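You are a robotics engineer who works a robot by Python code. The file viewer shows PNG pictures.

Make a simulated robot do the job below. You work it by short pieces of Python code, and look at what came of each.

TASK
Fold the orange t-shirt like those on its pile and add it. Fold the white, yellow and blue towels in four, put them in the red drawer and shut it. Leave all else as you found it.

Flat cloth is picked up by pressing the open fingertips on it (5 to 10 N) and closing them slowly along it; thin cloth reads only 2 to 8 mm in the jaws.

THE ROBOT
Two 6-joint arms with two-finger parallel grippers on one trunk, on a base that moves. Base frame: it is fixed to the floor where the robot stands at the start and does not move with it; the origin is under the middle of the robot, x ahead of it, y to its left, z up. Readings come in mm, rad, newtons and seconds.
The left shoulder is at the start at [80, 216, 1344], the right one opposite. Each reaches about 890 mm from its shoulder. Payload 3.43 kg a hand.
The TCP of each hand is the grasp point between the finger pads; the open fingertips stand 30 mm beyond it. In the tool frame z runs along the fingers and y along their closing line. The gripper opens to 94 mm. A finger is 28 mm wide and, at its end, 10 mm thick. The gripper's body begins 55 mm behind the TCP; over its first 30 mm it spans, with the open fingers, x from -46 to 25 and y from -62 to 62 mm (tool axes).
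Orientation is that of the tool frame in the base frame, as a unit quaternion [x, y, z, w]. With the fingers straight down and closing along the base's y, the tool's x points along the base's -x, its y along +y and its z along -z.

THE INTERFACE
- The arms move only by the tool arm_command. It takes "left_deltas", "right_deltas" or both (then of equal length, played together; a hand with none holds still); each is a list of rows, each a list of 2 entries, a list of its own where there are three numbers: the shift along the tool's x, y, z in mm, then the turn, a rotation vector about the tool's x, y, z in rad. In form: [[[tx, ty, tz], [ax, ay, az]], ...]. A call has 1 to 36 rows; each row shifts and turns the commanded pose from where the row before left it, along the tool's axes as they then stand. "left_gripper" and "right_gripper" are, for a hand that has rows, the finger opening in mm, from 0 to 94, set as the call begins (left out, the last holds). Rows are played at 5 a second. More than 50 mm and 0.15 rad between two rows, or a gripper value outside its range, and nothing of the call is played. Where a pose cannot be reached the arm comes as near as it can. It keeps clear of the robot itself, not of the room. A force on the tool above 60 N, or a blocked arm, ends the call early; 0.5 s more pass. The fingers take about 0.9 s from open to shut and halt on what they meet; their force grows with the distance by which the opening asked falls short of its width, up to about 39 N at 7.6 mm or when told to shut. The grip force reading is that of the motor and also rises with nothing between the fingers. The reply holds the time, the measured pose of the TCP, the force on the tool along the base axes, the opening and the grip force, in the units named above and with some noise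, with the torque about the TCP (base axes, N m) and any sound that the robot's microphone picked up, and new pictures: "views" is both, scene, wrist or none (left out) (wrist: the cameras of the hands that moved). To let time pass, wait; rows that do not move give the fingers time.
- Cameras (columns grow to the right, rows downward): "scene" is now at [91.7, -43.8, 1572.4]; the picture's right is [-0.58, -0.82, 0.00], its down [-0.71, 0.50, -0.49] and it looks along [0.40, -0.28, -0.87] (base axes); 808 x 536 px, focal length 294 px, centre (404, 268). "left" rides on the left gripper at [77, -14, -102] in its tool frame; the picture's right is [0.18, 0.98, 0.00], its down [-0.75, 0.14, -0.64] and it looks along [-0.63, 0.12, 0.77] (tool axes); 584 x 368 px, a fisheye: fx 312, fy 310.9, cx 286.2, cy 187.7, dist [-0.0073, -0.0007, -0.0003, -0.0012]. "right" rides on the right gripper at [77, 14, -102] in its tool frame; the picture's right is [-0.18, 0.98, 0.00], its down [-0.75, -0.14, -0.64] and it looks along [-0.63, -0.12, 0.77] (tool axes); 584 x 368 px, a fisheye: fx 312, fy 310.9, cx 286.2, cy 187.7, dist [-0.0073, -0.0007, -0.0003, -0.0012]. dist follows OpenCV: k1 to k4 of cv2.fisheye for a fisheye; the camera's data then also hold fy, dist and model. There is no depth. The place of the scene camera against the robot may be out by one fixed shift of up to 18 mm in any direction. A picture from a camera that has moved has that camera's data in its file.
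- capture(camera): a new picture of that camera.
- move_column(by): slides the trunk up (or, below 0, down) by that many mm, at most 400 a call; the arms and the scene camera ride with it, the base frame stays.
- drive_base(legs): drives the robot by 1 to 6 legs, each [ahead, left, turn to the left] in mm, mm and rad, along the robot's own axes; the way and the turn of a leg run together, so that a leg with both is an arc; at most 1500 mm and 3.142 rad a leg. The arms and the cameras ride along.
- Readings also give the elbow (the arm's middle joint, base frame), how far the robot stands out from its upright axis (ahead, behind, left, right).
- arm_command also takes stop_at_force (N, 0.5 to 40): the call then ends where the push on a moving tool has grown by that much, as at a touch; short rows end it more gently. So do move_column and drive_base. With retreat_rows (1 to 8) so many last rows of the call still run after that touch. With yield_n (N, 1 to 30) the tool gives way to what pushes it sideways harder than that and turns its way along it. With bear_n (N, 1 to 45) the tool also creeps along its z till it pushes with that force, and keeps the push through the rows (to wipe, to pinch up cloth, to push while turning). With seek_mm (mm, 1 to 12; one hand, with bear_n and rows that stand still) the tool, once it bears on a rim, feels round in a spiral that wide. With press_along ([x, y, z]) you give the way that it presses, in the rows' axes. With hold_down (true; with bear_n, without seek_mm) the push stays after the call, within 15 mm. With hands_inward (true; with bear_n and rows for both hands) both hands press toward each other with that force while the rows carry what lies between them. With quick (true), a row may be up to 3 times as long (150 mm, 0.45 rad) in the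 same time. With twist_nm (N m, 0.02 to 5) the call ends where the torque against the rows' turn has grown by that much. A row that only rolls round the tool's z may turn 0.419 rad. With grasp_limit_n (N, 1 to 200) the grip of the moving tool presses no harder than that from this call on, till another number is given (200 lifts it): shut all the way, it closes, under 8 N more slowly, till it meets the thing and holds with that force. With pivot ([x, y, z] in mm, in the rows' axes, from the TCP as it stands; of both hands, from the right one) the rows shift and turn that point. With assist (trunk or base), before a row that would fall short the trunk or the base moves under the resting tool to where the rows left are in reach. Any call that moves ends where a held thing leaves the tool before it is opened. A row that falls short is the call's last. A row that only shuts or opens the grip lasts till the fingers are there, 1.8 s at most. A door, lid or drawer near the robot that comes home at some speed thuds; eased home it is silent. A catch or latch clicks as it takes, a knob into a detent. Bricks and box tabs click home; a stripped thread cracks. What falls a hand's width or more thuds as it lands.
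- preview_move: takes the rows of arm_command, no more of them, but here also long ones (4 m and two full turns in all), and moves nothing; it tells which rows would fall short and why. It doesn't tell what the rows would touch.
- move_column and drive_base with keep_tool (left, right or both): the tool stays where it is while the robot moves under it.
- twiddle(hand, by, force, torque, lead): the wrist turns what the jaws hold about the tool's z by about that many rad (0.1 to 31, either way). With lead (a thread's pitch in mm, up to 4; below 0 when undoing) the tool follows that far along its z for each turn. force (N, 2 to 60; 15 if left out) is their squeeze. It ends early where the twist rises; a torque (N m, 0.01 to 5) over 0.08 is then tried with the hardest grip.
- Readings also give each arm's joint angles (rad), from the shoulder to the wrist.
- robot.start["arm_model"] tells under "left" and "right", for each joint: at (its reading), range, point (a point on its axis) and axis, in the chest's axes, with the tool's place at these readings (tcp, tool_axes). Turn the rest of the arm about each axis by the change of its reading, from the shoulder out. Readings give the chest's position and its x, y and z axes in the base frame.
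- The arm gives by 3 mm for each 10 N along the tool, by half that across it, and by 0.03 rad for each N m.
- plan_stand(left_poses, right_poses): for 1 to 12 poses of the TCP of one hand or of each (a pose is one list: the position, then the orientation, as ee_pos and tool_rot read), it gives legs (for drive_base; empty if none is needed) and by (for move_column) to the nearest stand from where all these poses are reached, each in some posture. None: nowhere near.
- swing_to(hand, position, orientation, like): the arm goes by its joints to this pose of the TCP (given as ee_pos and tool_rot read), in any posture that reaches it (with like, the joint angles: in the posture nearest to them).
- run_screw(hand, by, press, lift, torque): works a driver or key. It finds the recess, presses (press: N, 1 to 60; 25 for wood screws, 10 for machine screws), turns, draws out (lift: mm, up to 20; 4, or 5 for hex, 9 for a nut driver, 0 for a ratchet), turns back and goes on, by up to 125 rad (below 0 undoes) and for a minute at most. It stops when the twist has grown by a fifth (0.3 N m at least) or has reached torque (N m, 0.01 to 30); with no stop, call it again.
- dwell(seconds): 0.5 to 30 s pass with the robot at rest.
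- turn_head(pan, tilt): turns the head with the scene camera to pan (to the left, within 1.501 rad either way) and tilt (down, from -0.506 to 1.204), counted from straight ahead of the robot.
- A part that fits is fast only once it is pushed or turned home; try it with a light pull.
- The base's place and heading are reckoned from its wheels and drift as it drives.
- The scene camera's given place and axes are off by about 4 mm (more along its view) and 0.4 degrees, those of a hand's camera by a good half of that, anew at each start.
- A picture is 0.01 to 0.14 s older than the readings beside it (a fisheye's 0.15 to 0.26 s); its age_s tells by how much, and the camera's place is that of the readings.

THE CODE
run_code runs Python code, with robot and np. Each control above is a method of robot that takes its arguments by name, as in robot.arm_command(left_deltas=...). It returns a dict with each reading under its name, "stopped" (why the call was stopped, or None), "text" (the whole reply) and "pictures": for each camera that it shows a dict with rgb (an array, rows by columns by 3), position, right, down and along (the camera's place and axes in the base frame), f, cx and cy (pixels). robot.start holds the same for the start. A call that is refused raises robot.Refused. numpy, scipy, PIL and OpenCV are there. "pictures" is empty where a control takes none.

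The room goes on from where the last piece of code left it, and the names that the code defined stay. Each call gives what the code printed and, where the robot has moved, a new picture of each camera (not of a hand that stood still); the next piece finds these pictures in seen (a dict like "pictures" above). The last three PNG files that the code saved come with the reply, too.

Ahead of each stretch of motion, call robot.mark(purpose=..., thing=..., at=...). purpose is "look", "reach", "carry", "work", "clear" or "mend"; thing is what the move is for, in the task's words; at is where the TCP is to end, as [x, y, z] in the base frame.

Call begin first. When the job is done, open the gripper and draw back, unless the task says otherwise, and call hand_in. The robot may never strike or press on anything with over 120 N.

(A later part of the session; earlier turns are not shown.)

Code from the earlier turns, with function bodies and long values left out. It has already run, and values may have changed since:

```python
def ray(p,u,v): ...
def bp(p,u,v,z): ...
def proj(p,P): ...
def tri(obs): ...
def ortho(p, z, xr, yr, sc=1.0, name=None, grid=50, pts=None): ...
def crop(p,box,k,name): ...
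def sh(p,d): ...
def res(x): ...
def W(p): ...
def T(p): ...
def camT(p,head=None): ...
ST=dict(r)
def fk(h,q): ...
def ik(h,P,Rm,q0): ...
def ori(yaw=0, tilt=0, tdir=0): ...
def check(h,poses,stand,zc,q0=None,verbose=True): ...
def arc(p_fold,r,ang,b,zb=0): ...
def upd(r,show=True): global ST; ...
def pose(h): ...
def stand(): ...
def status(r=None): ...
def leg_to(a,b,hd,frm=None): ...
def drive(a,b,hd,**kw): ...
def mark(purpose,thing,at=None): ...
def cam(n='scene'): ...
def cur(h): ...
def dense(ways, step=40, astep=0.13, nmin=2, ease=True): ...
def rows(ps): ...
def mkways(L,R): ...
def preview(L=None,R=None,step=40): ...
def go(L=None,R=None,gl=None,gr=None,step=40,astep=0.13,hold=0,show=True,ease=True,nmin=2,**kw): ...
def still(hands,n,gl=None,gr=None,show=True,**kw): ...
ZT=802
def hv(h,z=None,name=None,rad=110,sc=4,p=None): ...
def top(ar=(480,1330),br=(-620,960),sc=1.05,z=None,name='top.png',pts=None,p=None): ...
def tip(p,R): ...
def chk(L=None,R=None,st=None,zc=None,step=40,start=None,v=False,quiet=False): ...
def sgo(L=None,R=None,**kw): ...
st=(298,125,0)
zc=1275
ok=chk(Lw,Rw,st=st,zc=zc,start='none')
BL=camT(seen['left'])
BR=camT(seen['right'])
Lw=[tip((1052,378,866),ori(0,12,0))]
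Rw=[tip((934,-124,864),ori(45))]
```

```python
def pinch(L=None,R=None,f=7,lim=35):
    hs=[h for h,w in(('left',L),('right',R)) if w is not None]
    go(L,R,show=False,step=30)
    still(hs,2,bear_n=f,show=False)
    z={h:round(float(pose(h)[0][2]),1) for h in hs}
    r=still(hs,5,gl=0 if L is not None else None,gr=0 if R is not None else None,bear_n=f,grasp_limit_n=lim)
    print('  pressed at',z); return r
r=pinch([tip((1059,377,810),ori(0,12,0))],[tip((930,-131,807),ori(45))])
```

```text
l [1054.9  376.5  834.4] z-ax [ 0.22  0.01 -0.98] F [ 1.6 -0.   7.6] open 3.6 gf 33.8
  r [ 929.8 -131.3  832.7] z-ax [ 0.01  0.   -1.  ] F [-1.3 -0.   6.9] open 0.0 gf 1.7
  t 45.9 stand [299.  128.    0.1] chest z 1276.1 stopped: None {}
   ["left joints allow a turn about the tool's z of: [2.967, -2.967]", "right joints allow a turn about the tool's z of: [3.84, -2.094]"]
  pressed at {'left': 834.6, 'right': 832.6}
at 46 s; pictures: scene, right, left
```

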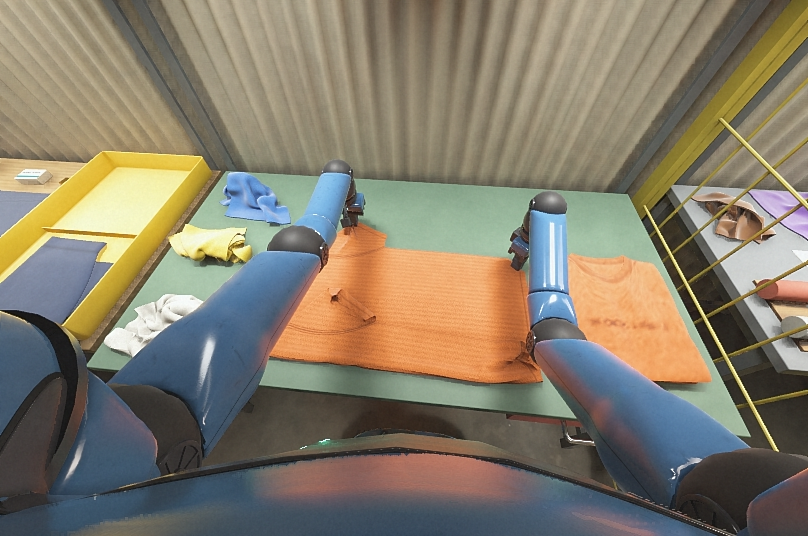

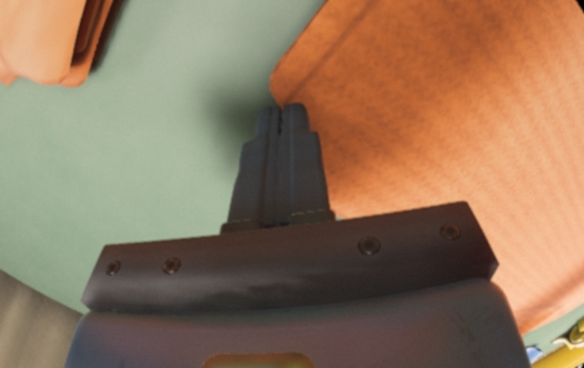

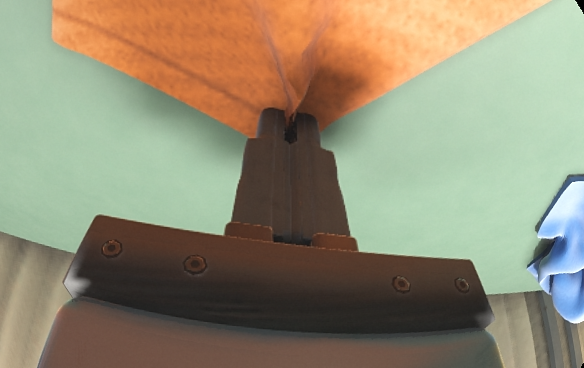

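```python
mark('mend','orange t-shirt',(930,-112,835))
r=go(R=[tip((930,-131,815),ori(45))],show=False)
r=sgo(R=[tip((932,-112,824),ori(0))],gr=46)
hv('right'); p=top((480,1150),(-300,700),1.5)
```

```text
8 rows: every row is in reach
  l [1055.   376.4  834.3] z-ax [ 0.22  0.01 -0.98] F [0.9 0.3 8.3] open 3.6 gf 33.9
  r [ 932.8 -111.5  854.5] z-ax [ 0. -0. -1.] F [-1.5  0.2  0.6] open 46.4 gf 0.1
  t 49.3 stand [299.  128.    0.1] chest z 1276.1 stopped: None {}
  rows 8 err {'r': array([0.8, 0.5, 0.5])}
   ["right joints allow a turn about the tool's z of: [2.967, -2.967]"]
at 49 s; pictures: scene, right, right.png, top.png
```

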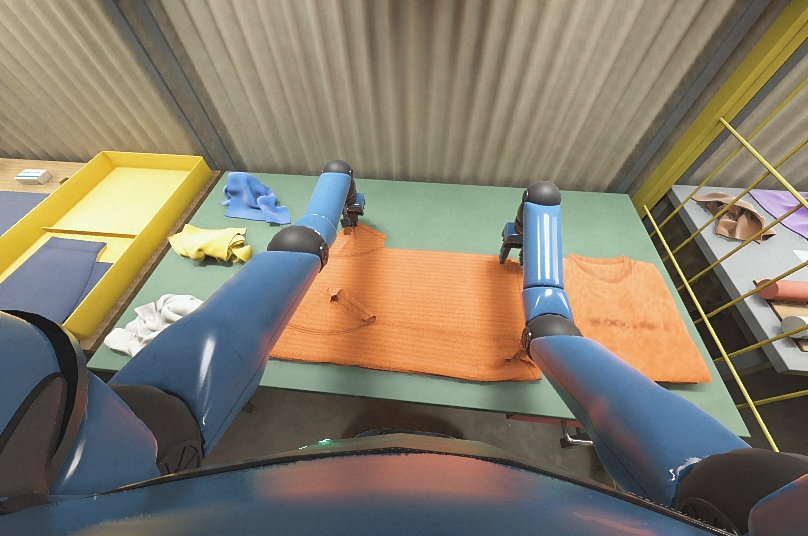

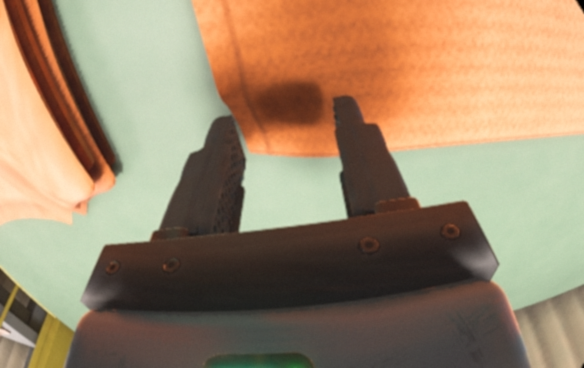

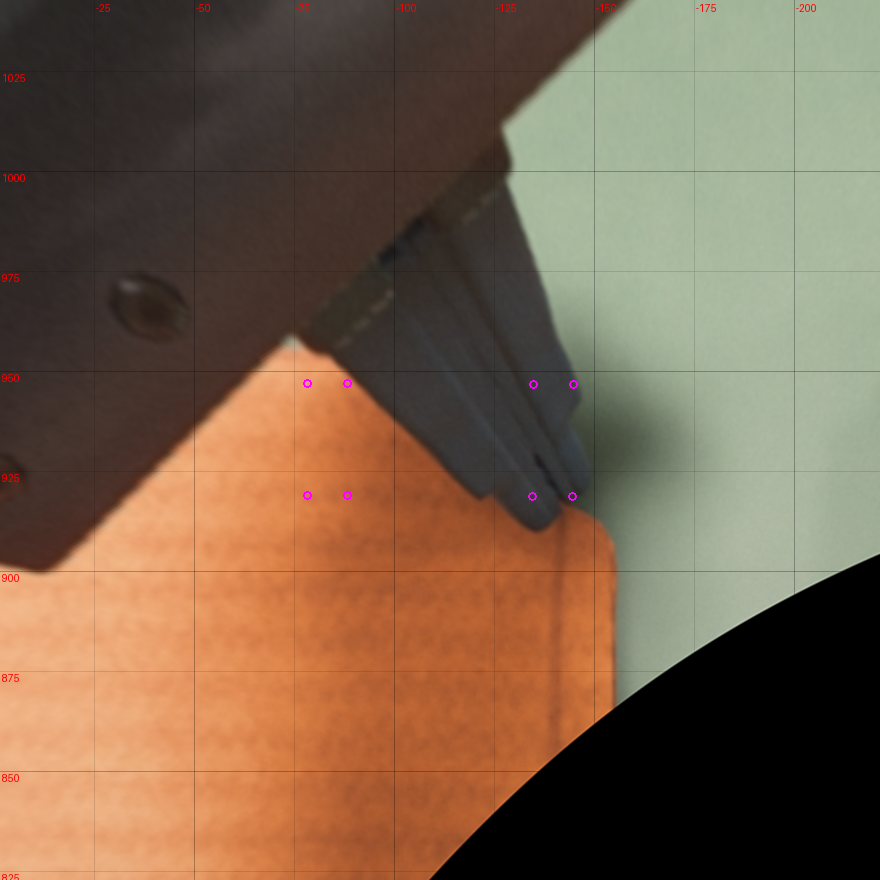

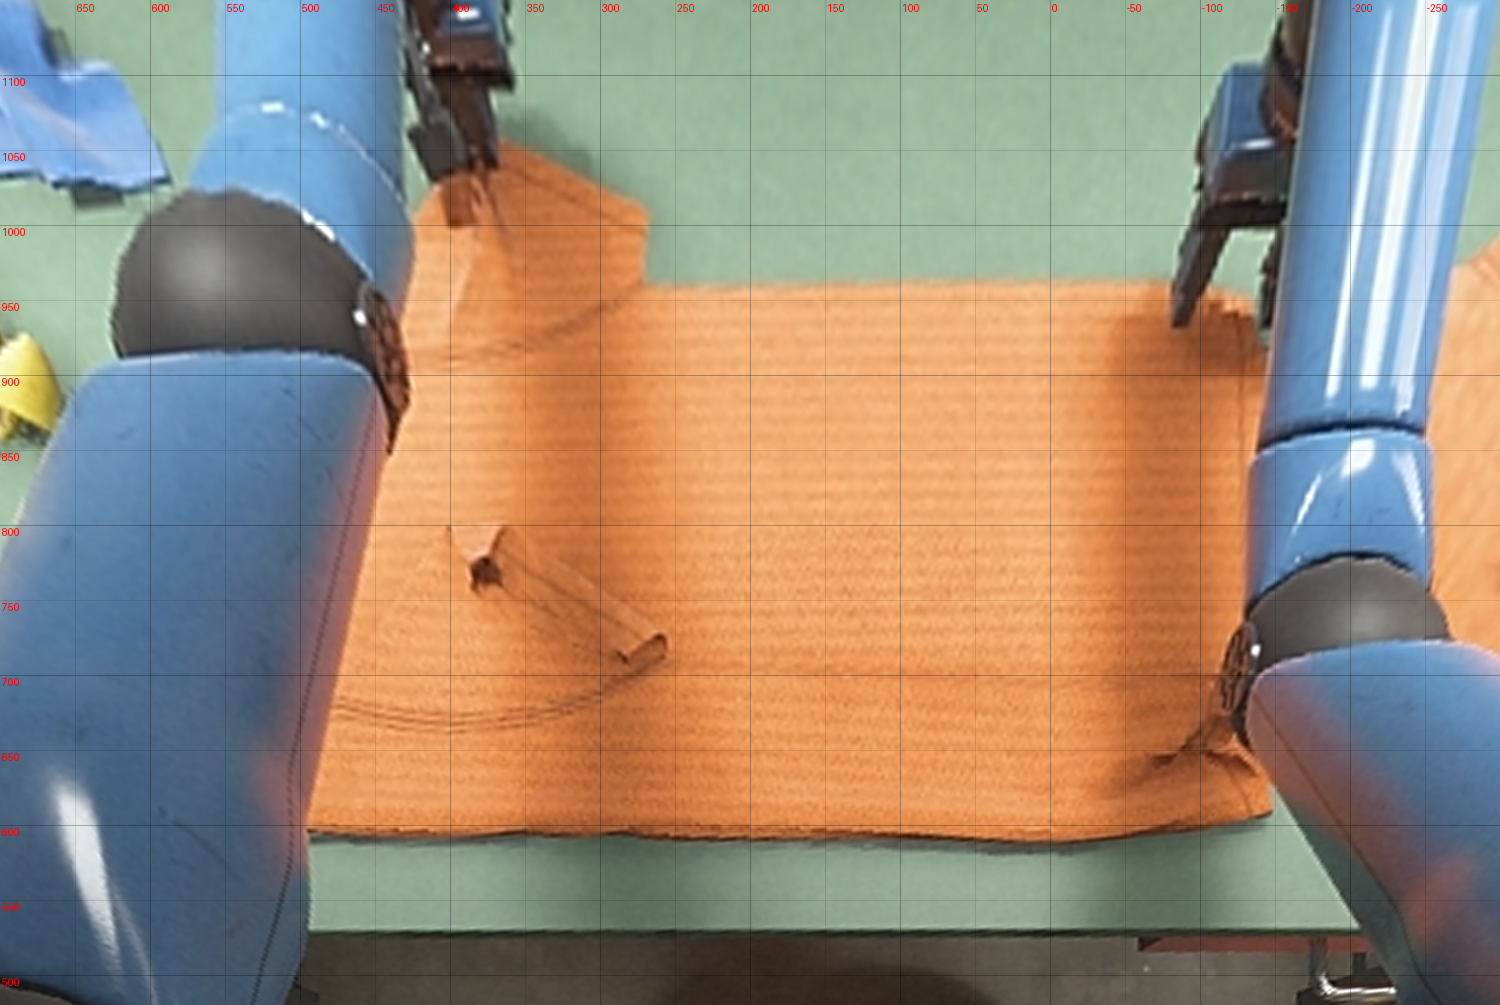

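```python
def hv(h,z=None,name=None,rad=110,sc=4,p=None):
    p=cam(h) if p is None else p; P,R=pose(h); z=ZT+4 if z is None else z
    o=ST[h+'_opening']/2; M=R.as_matrix(); tp=P+30*M[:,2]
    pts=[tp+sx*14*M[:,0]+sy*(o+k)*M[:,1] for sx in(-1,1) for sy in(-1,1) for k in(0,10)]
    ortho(p,z,(P[0]-rad,P[0]+rad),(P[1]-rad,P[1]+rad),sc,name or h+'.png',grid=25,pts=pts); return p
hv('right')
```

```text
at 49 s; pictures: right.png
```

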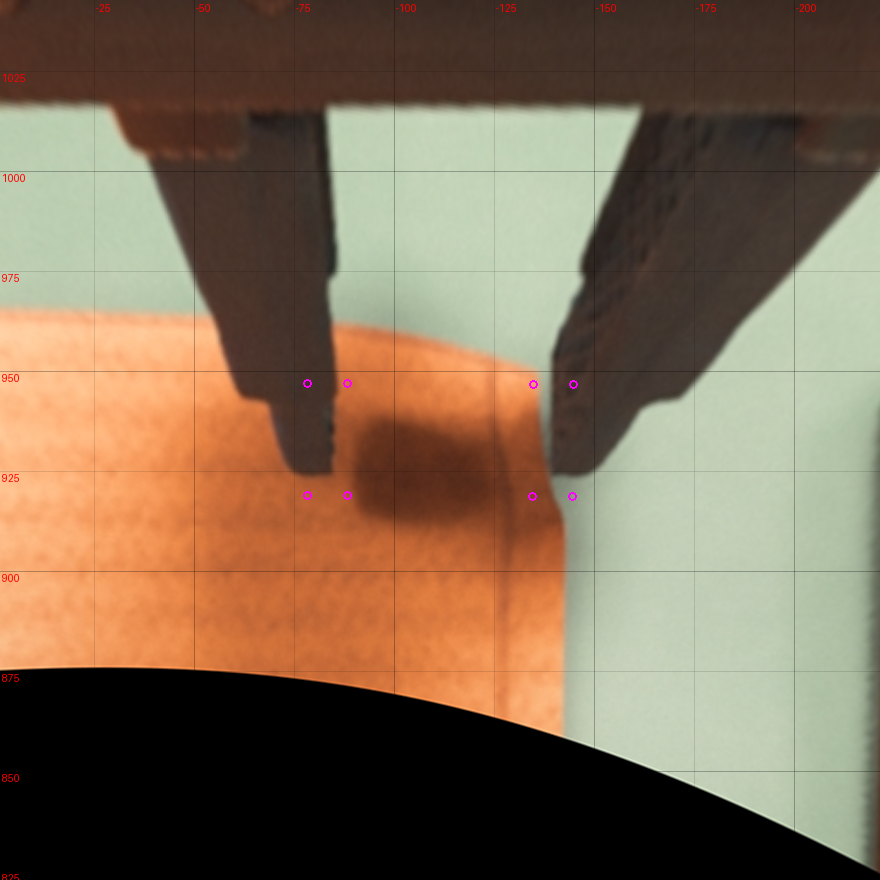

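```python
mark('reach','orange t-shirt',(941,-104,833))
r=pinch(R=[tip((941,-104,807),ori(0))])
```

```text
l [1054.8  376.5  834.4] z-ax [ 0.22  0.01 -0.98] F [ 2.3 -0.2  6.3] open 3.6 gf 33.9
  r [ 941.2 -104.1  832.4] z-ax [-0. -0. -1.] F [-2.6  0.5  9.3] open 4.2 gf 33.7
  t 53.5 stand [299.  128.    0.1] chest z 1276.1 stopped: None {}
   ["right joints allow a turn about the tool's z of: [2.967, -2.967]"]
  pressed at {'right': 832.7}
at 54 s; pictures: scene, right
```

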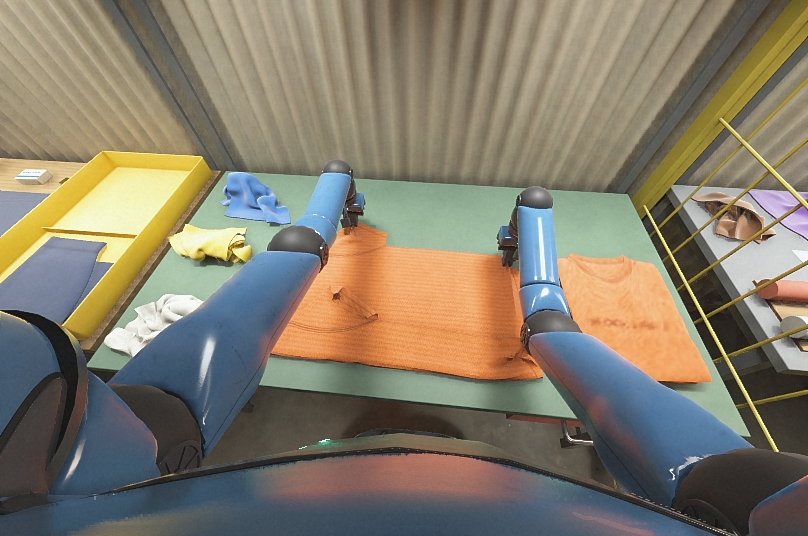

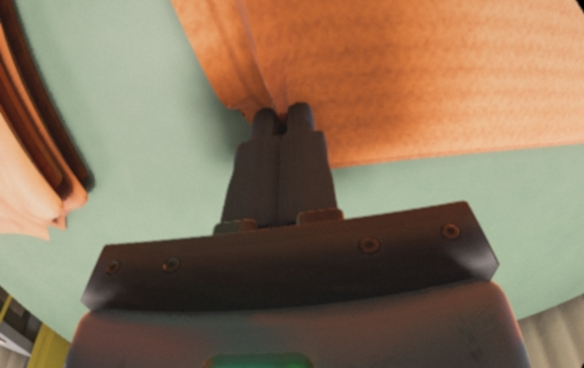

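```python
Lw=[tip((1020,377,860),ori(0,18,0)),tip((890,377,935),ori(0,32,0)),tip((800,377,905),ori(0,43,0)),tip((745,377,858),ori(0,50,0))]
Rw=[tip((932,-103,830),ori(0,12,0)),tip((897,-102,858),ori(0,32,0)),tip((872,-102,856),ori(0,45,0)),tip((855,-102,848),ori(0,54,0))]
mark('work','orange t-shirt',Lw[-1][0])
r=sgo(Lw,Rw,step=26)
p=top((480,1100),(-300,700),1.5)
```

```text
17 rows: every row is in reach
  l [721.6 377.3 875. ] z-ax [ 0.76 -0.   -0.65] F [ 2.4 -1.5  0.8] open 3.4 gf 33.5
  r [ 829.7 -102.1  861.7] z-ax [ 0.81  0.   -0.59] F [-0.7 -0.6  0.2] open 4.2 gf 33.5
  t 57.9 stand [299.  128.    0.1] chest z 1276.1 stopped: None {}
  rows 17 err {'l': array([-0.4,  0.3, -2.3]), 'r': array([-1. , -0.1, -3.9])}
   ["left joints allow a turn about the tool's z of: [2.793, -3.142]", "right joints allow a turn about the tool's z of: [2.967, -2.793]"]
at 58 s; pictures: scene, right, left, top.png
```

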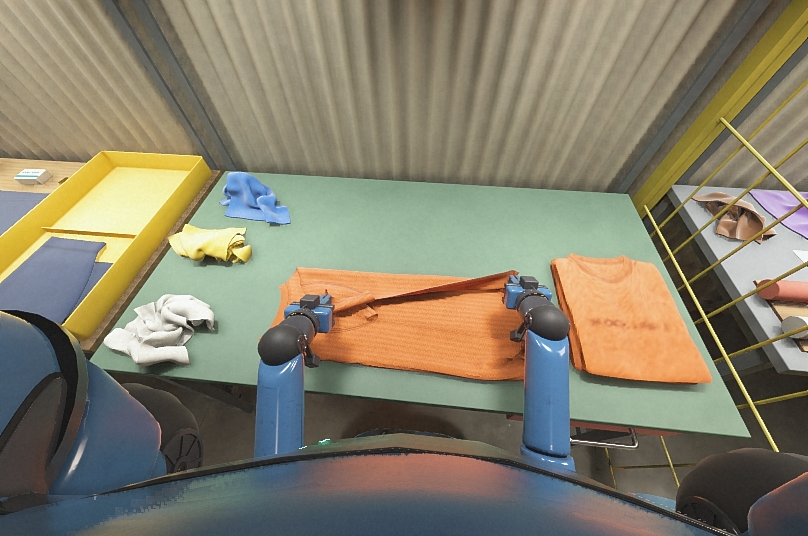

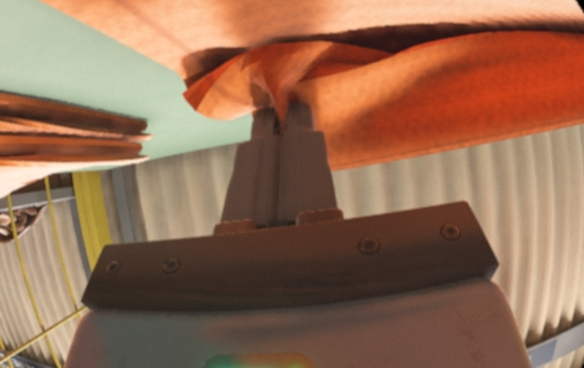

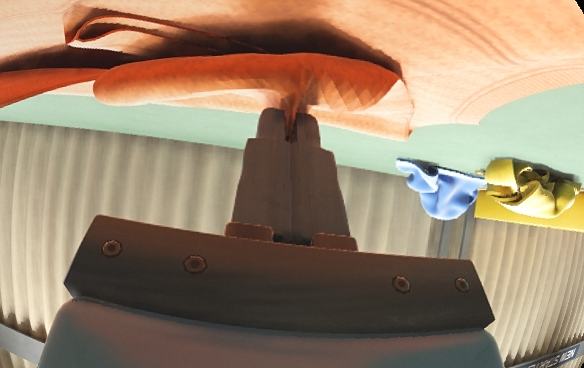

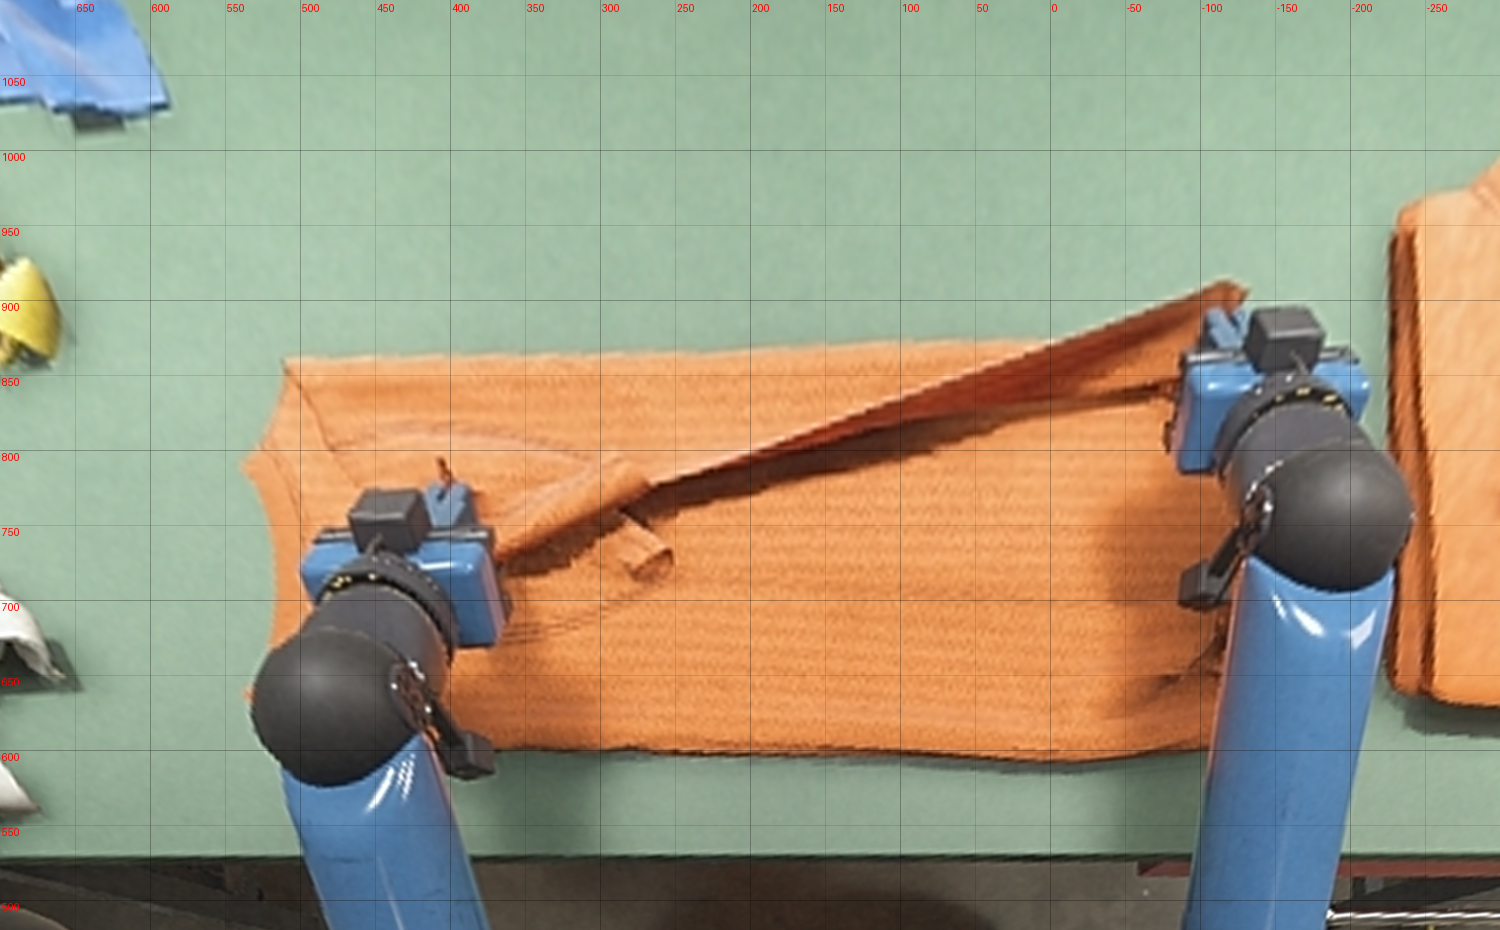

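```python
r=sgo([tip((740,378,846),ori(0,54,0))],[tip((826,-104,842),ori(0,56,0))],step=12)
p=top((480,1100),(-300,700),1.5)
```

```text
4 rows: every row is in reach
  l [716.6 377.7 864. ] z-ax [ 0.81 -0.   -0.59] F [ 2.7 -1.3  0.2] open 3.4 gf 33.9
  r [ 801.  -104.2  858.9] z-ax [ 0.83 -0.01 -0.56] F [-0.8  0.3  0.2] open 4.2 gf 33.2
  t 59.2 stand [299.  128.    0.1] chest z 1276.1 stopped: None {}
  rows 4 err {'l': array([ 0.8, -0.3,  0.4]), 'r': array([-0.1, -0.2,  0.1])}
   ["left joints allow a turn about the tool's z of: [2.793, -3.142]", "right joints allow a turn about the tool's z of: [2.967, -2.793]"]
at 59 s; pictures: scene, right, left, top.png
```

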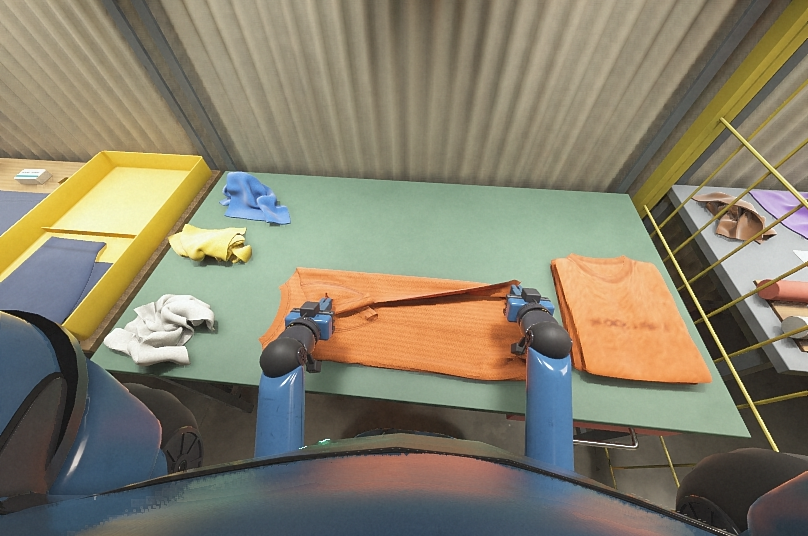

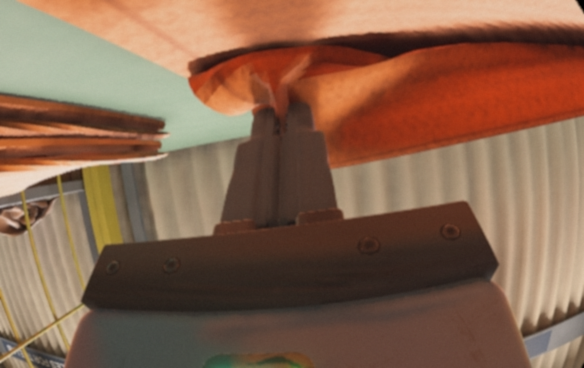

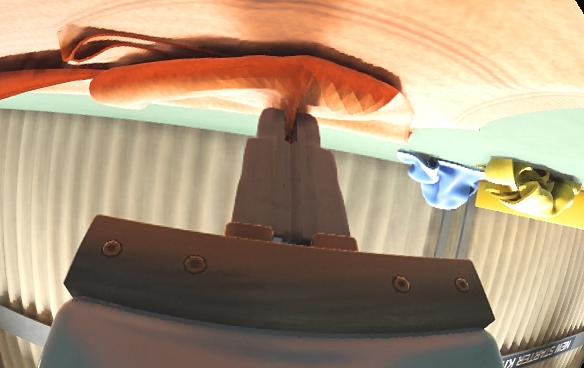

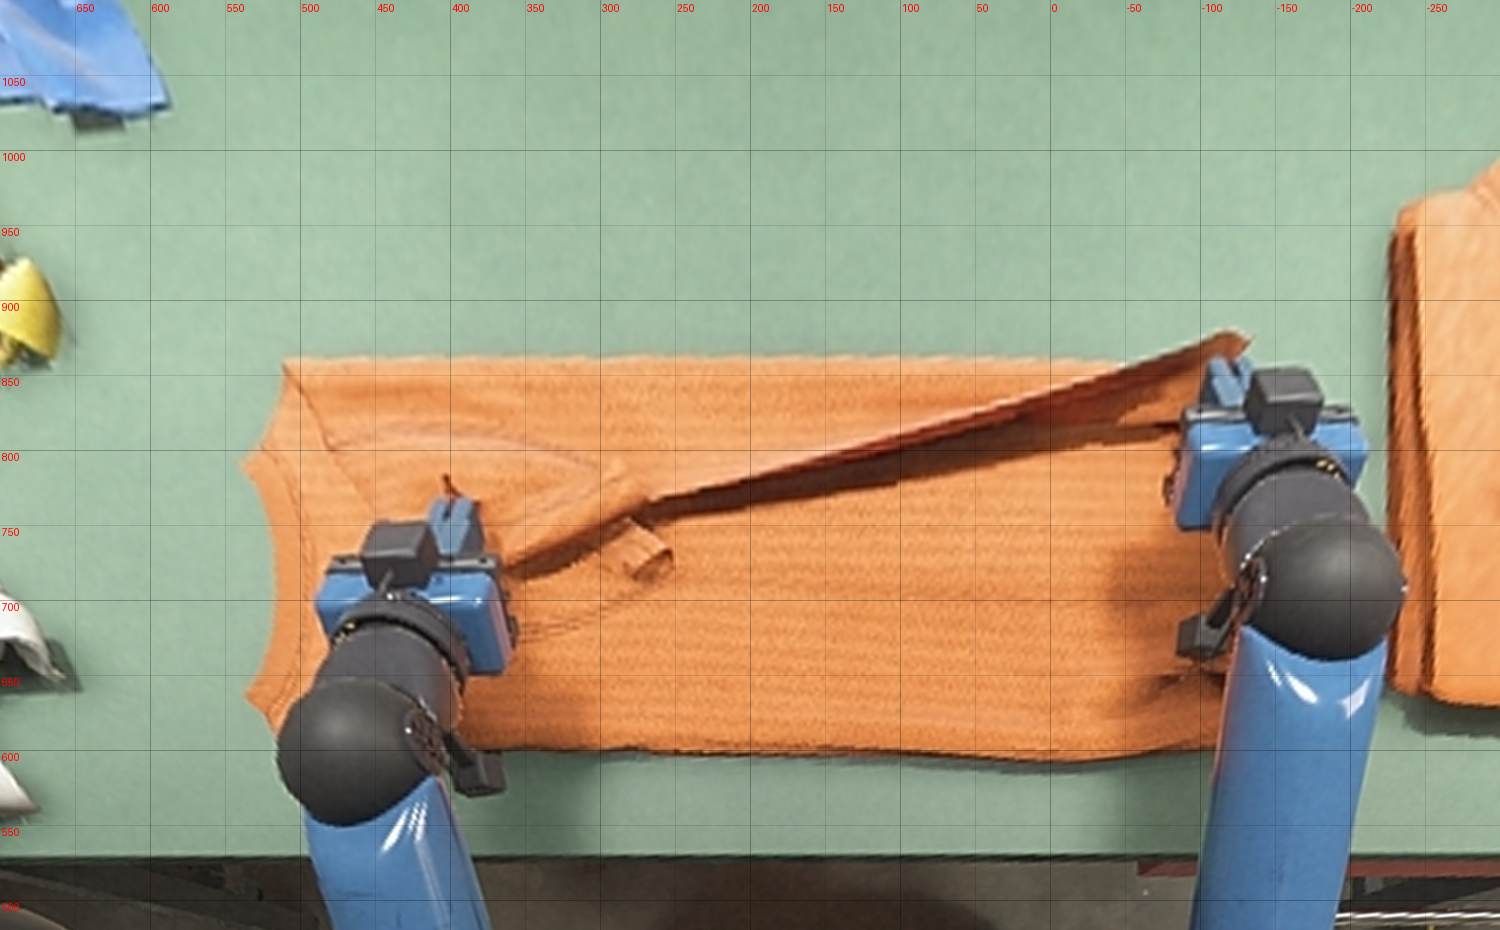

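```python
mark('clear','orange t-shirt',(680,378,900))
r=still(['left','right'],1,gl=12,gr=12,show=False)
Lw=[tip((700,378,838),ori(0,46,0)),tip((660,378,836),ori(0,36,0)),tip((640,378,880),ori(0,20,0))]
Rw=[tip((790,-104,834),ori(0,47,0)),tip((745,-104,830),ori(0,36,0)),tip((720,-104,875),ori(0,20,0))]
r=sgo(Lw,Rw,step=22)
p=top((480,1100),(-300,700),1.5)
```

```text
7 rows: left hand would fall short: row 6, 7 (row 6: joint 3 at its end (1 is at the shoulder); short by 14.0 mm and 0.052 rad; the last pose is in reach with the trunk moved by 50.0 mm; with assist the robot looks for a place from which the rows are in reach)
l maxerr 12 bad [5] / 6 qmin [ 0.19 -0.57  2.32  0.07 -1.95 -0.25] qmax [ 0.23 -0.29  2.57  0.21 -0.89 -0.15] elbow zmin 919
r maxerr 0 bad [] / 6 qmin [ 0.06 -0.31  2.14  0.02 -1.95 -0.07] qmax [ 0.07 -0.1   2.4   0.06 -0.9  -0.05] elbow zmin 912
Traceback (most recent call last):
  File "code27", line 6, in <module>
    r=sgo(Lw,Rw,step=22)
  File "code17", line 16, in sgo
    chk(L,R); raise RuntimeError('out of reach')
              ^^^^^^^^^^^^^^^^^^^^^^^^^^^^^^^^^^
RuntimeError: out of reach
at 64 s; pictures: scene, right, left
```

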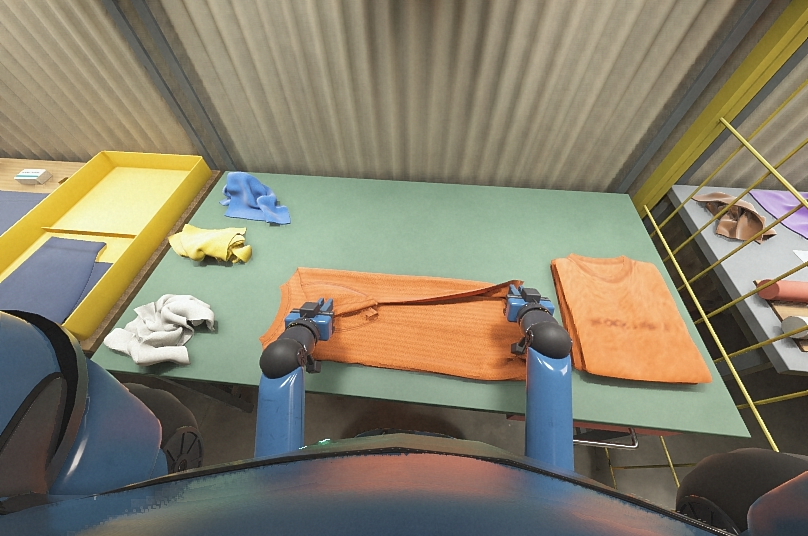

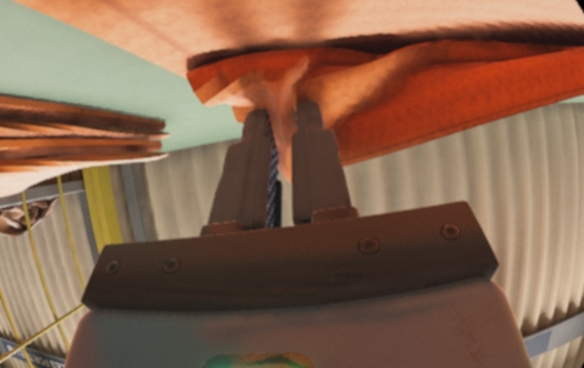

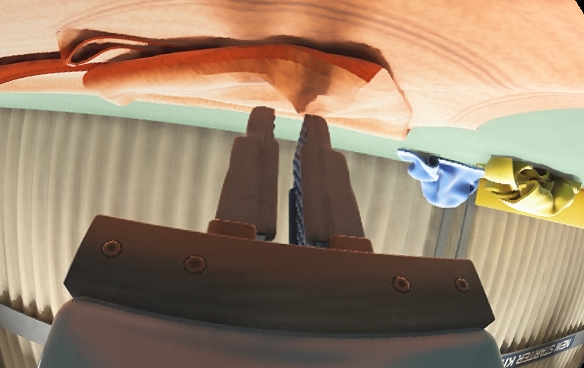

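```python
Lw=[tip((740,378,850),ori(0,42,0)),tip((755,378,856),ori(0,28,0)),tip((790,378,862),ori(0,15,0))]
Rw=[tip((790,-104,834),ori(0,47,0)),tip((745,-104,830),ori(0,36,0)),tip((720,-104,872),ori(0,20,0))]
r=sgo(Lw,Rw,step=22)
p=top((480,1100),(-300,700),1.5)
```

```text
7 rows: every row is in reach
  l [781.6 378.1 890.4] z-ax [ 0.26 -0.   -0.97] F [ 0.   2.5 -1.3] open 12.4 gf 0.1
  r [ 708.9 -104.5  900.2] z-ax [ 0.35  0.   -0.94] F [0.5 0.  1.6] open 12.4 gf 0.1
  t 66.3 stand [299.  128.    0.1] chest z 1276.1 stopped: None {}
  rows 7 err {'l': array([-0.6,  0.1, -0.6]), 'r': array([-0.8, -0.5,  0. ])}
   ["left joints allow a turn about the tool's z of: [2.793, -2.967]", "right joints allow a turn about the tool's z of: [2.967, -2.793]"]
at 66 s; pictures: scene, right, left, top.png
```

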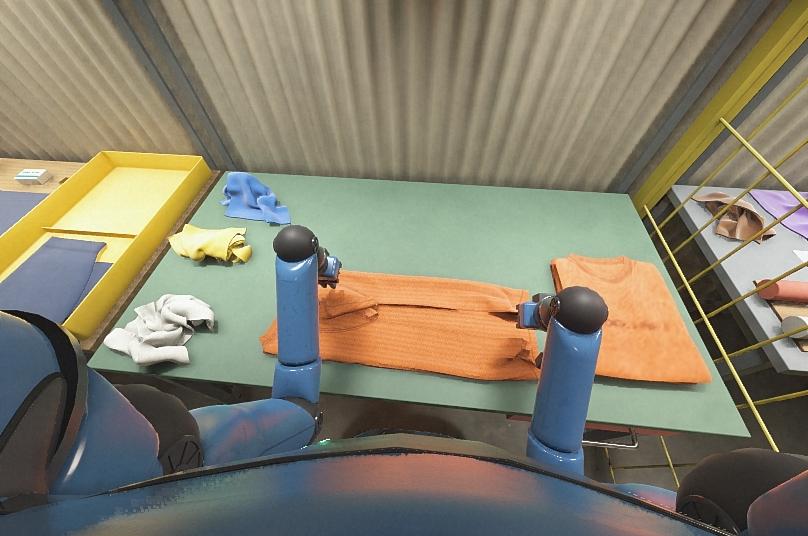

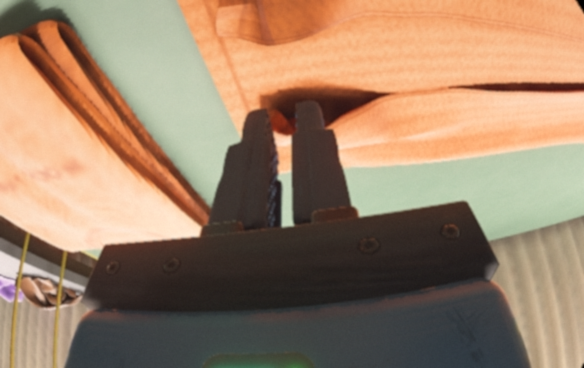

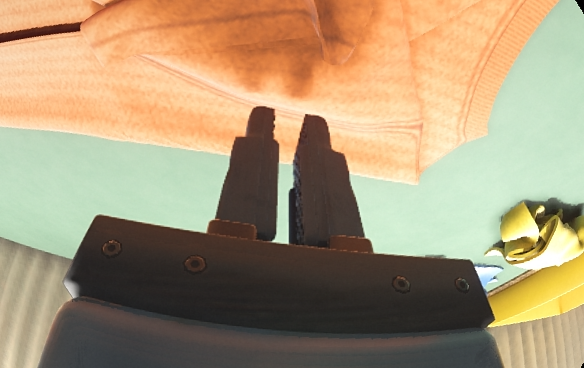

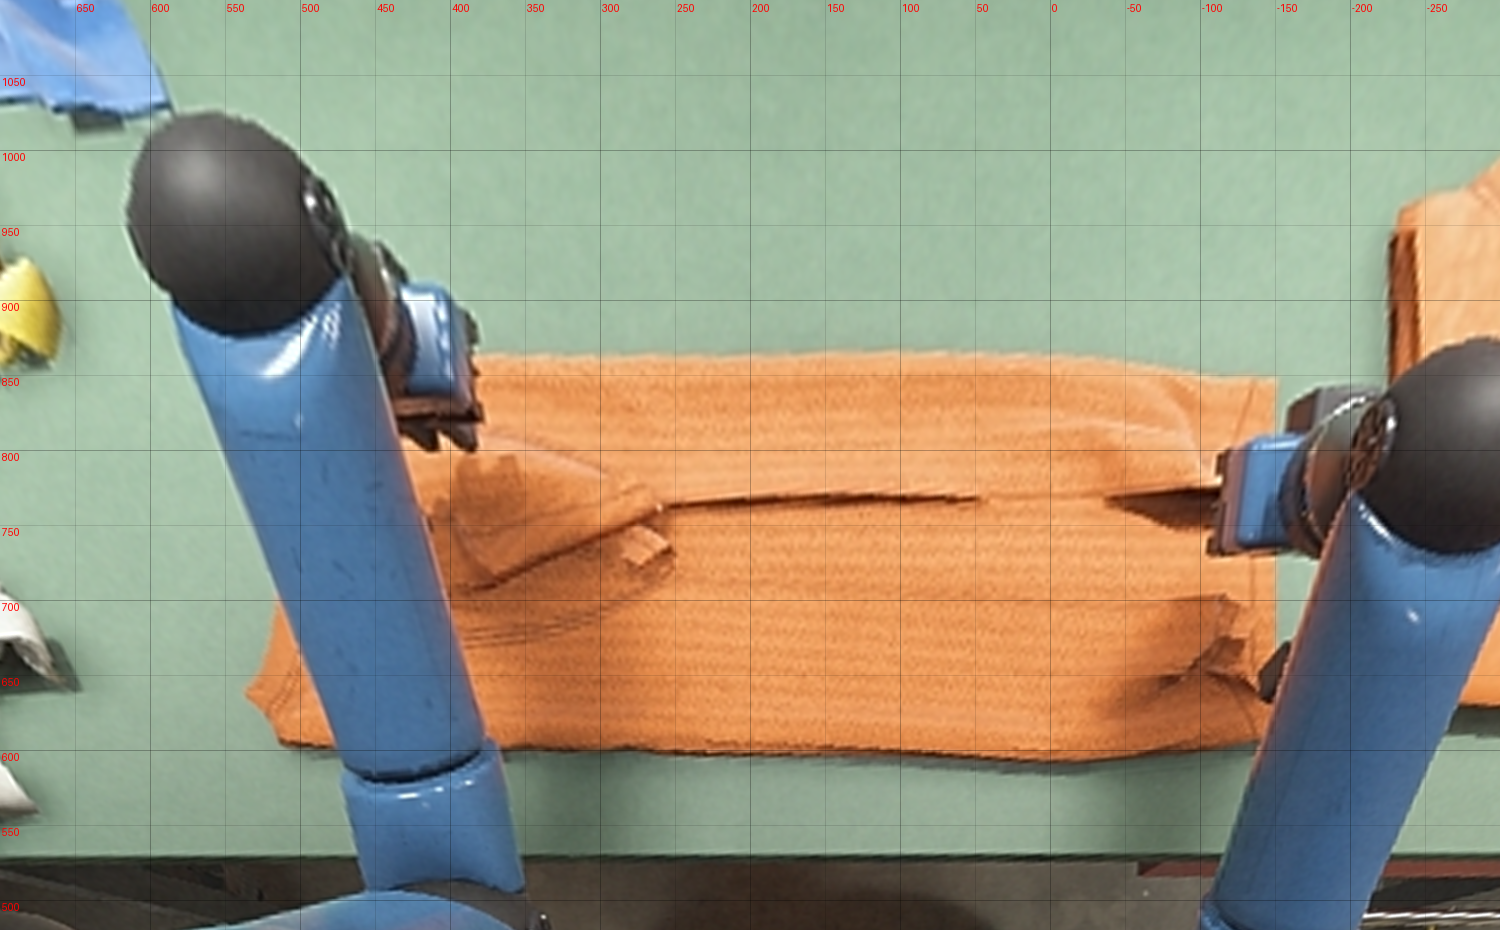

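```python
pl=hv('left',ZT+14,rad=200,sc=2.5);pr_=hv('right',ZT+10,rad=200,sc=2.5)
crop(p,(250,250,560,400),5,'c.png')
```

```text
at 66 s; pictures: left.png, right.png, c.png
```

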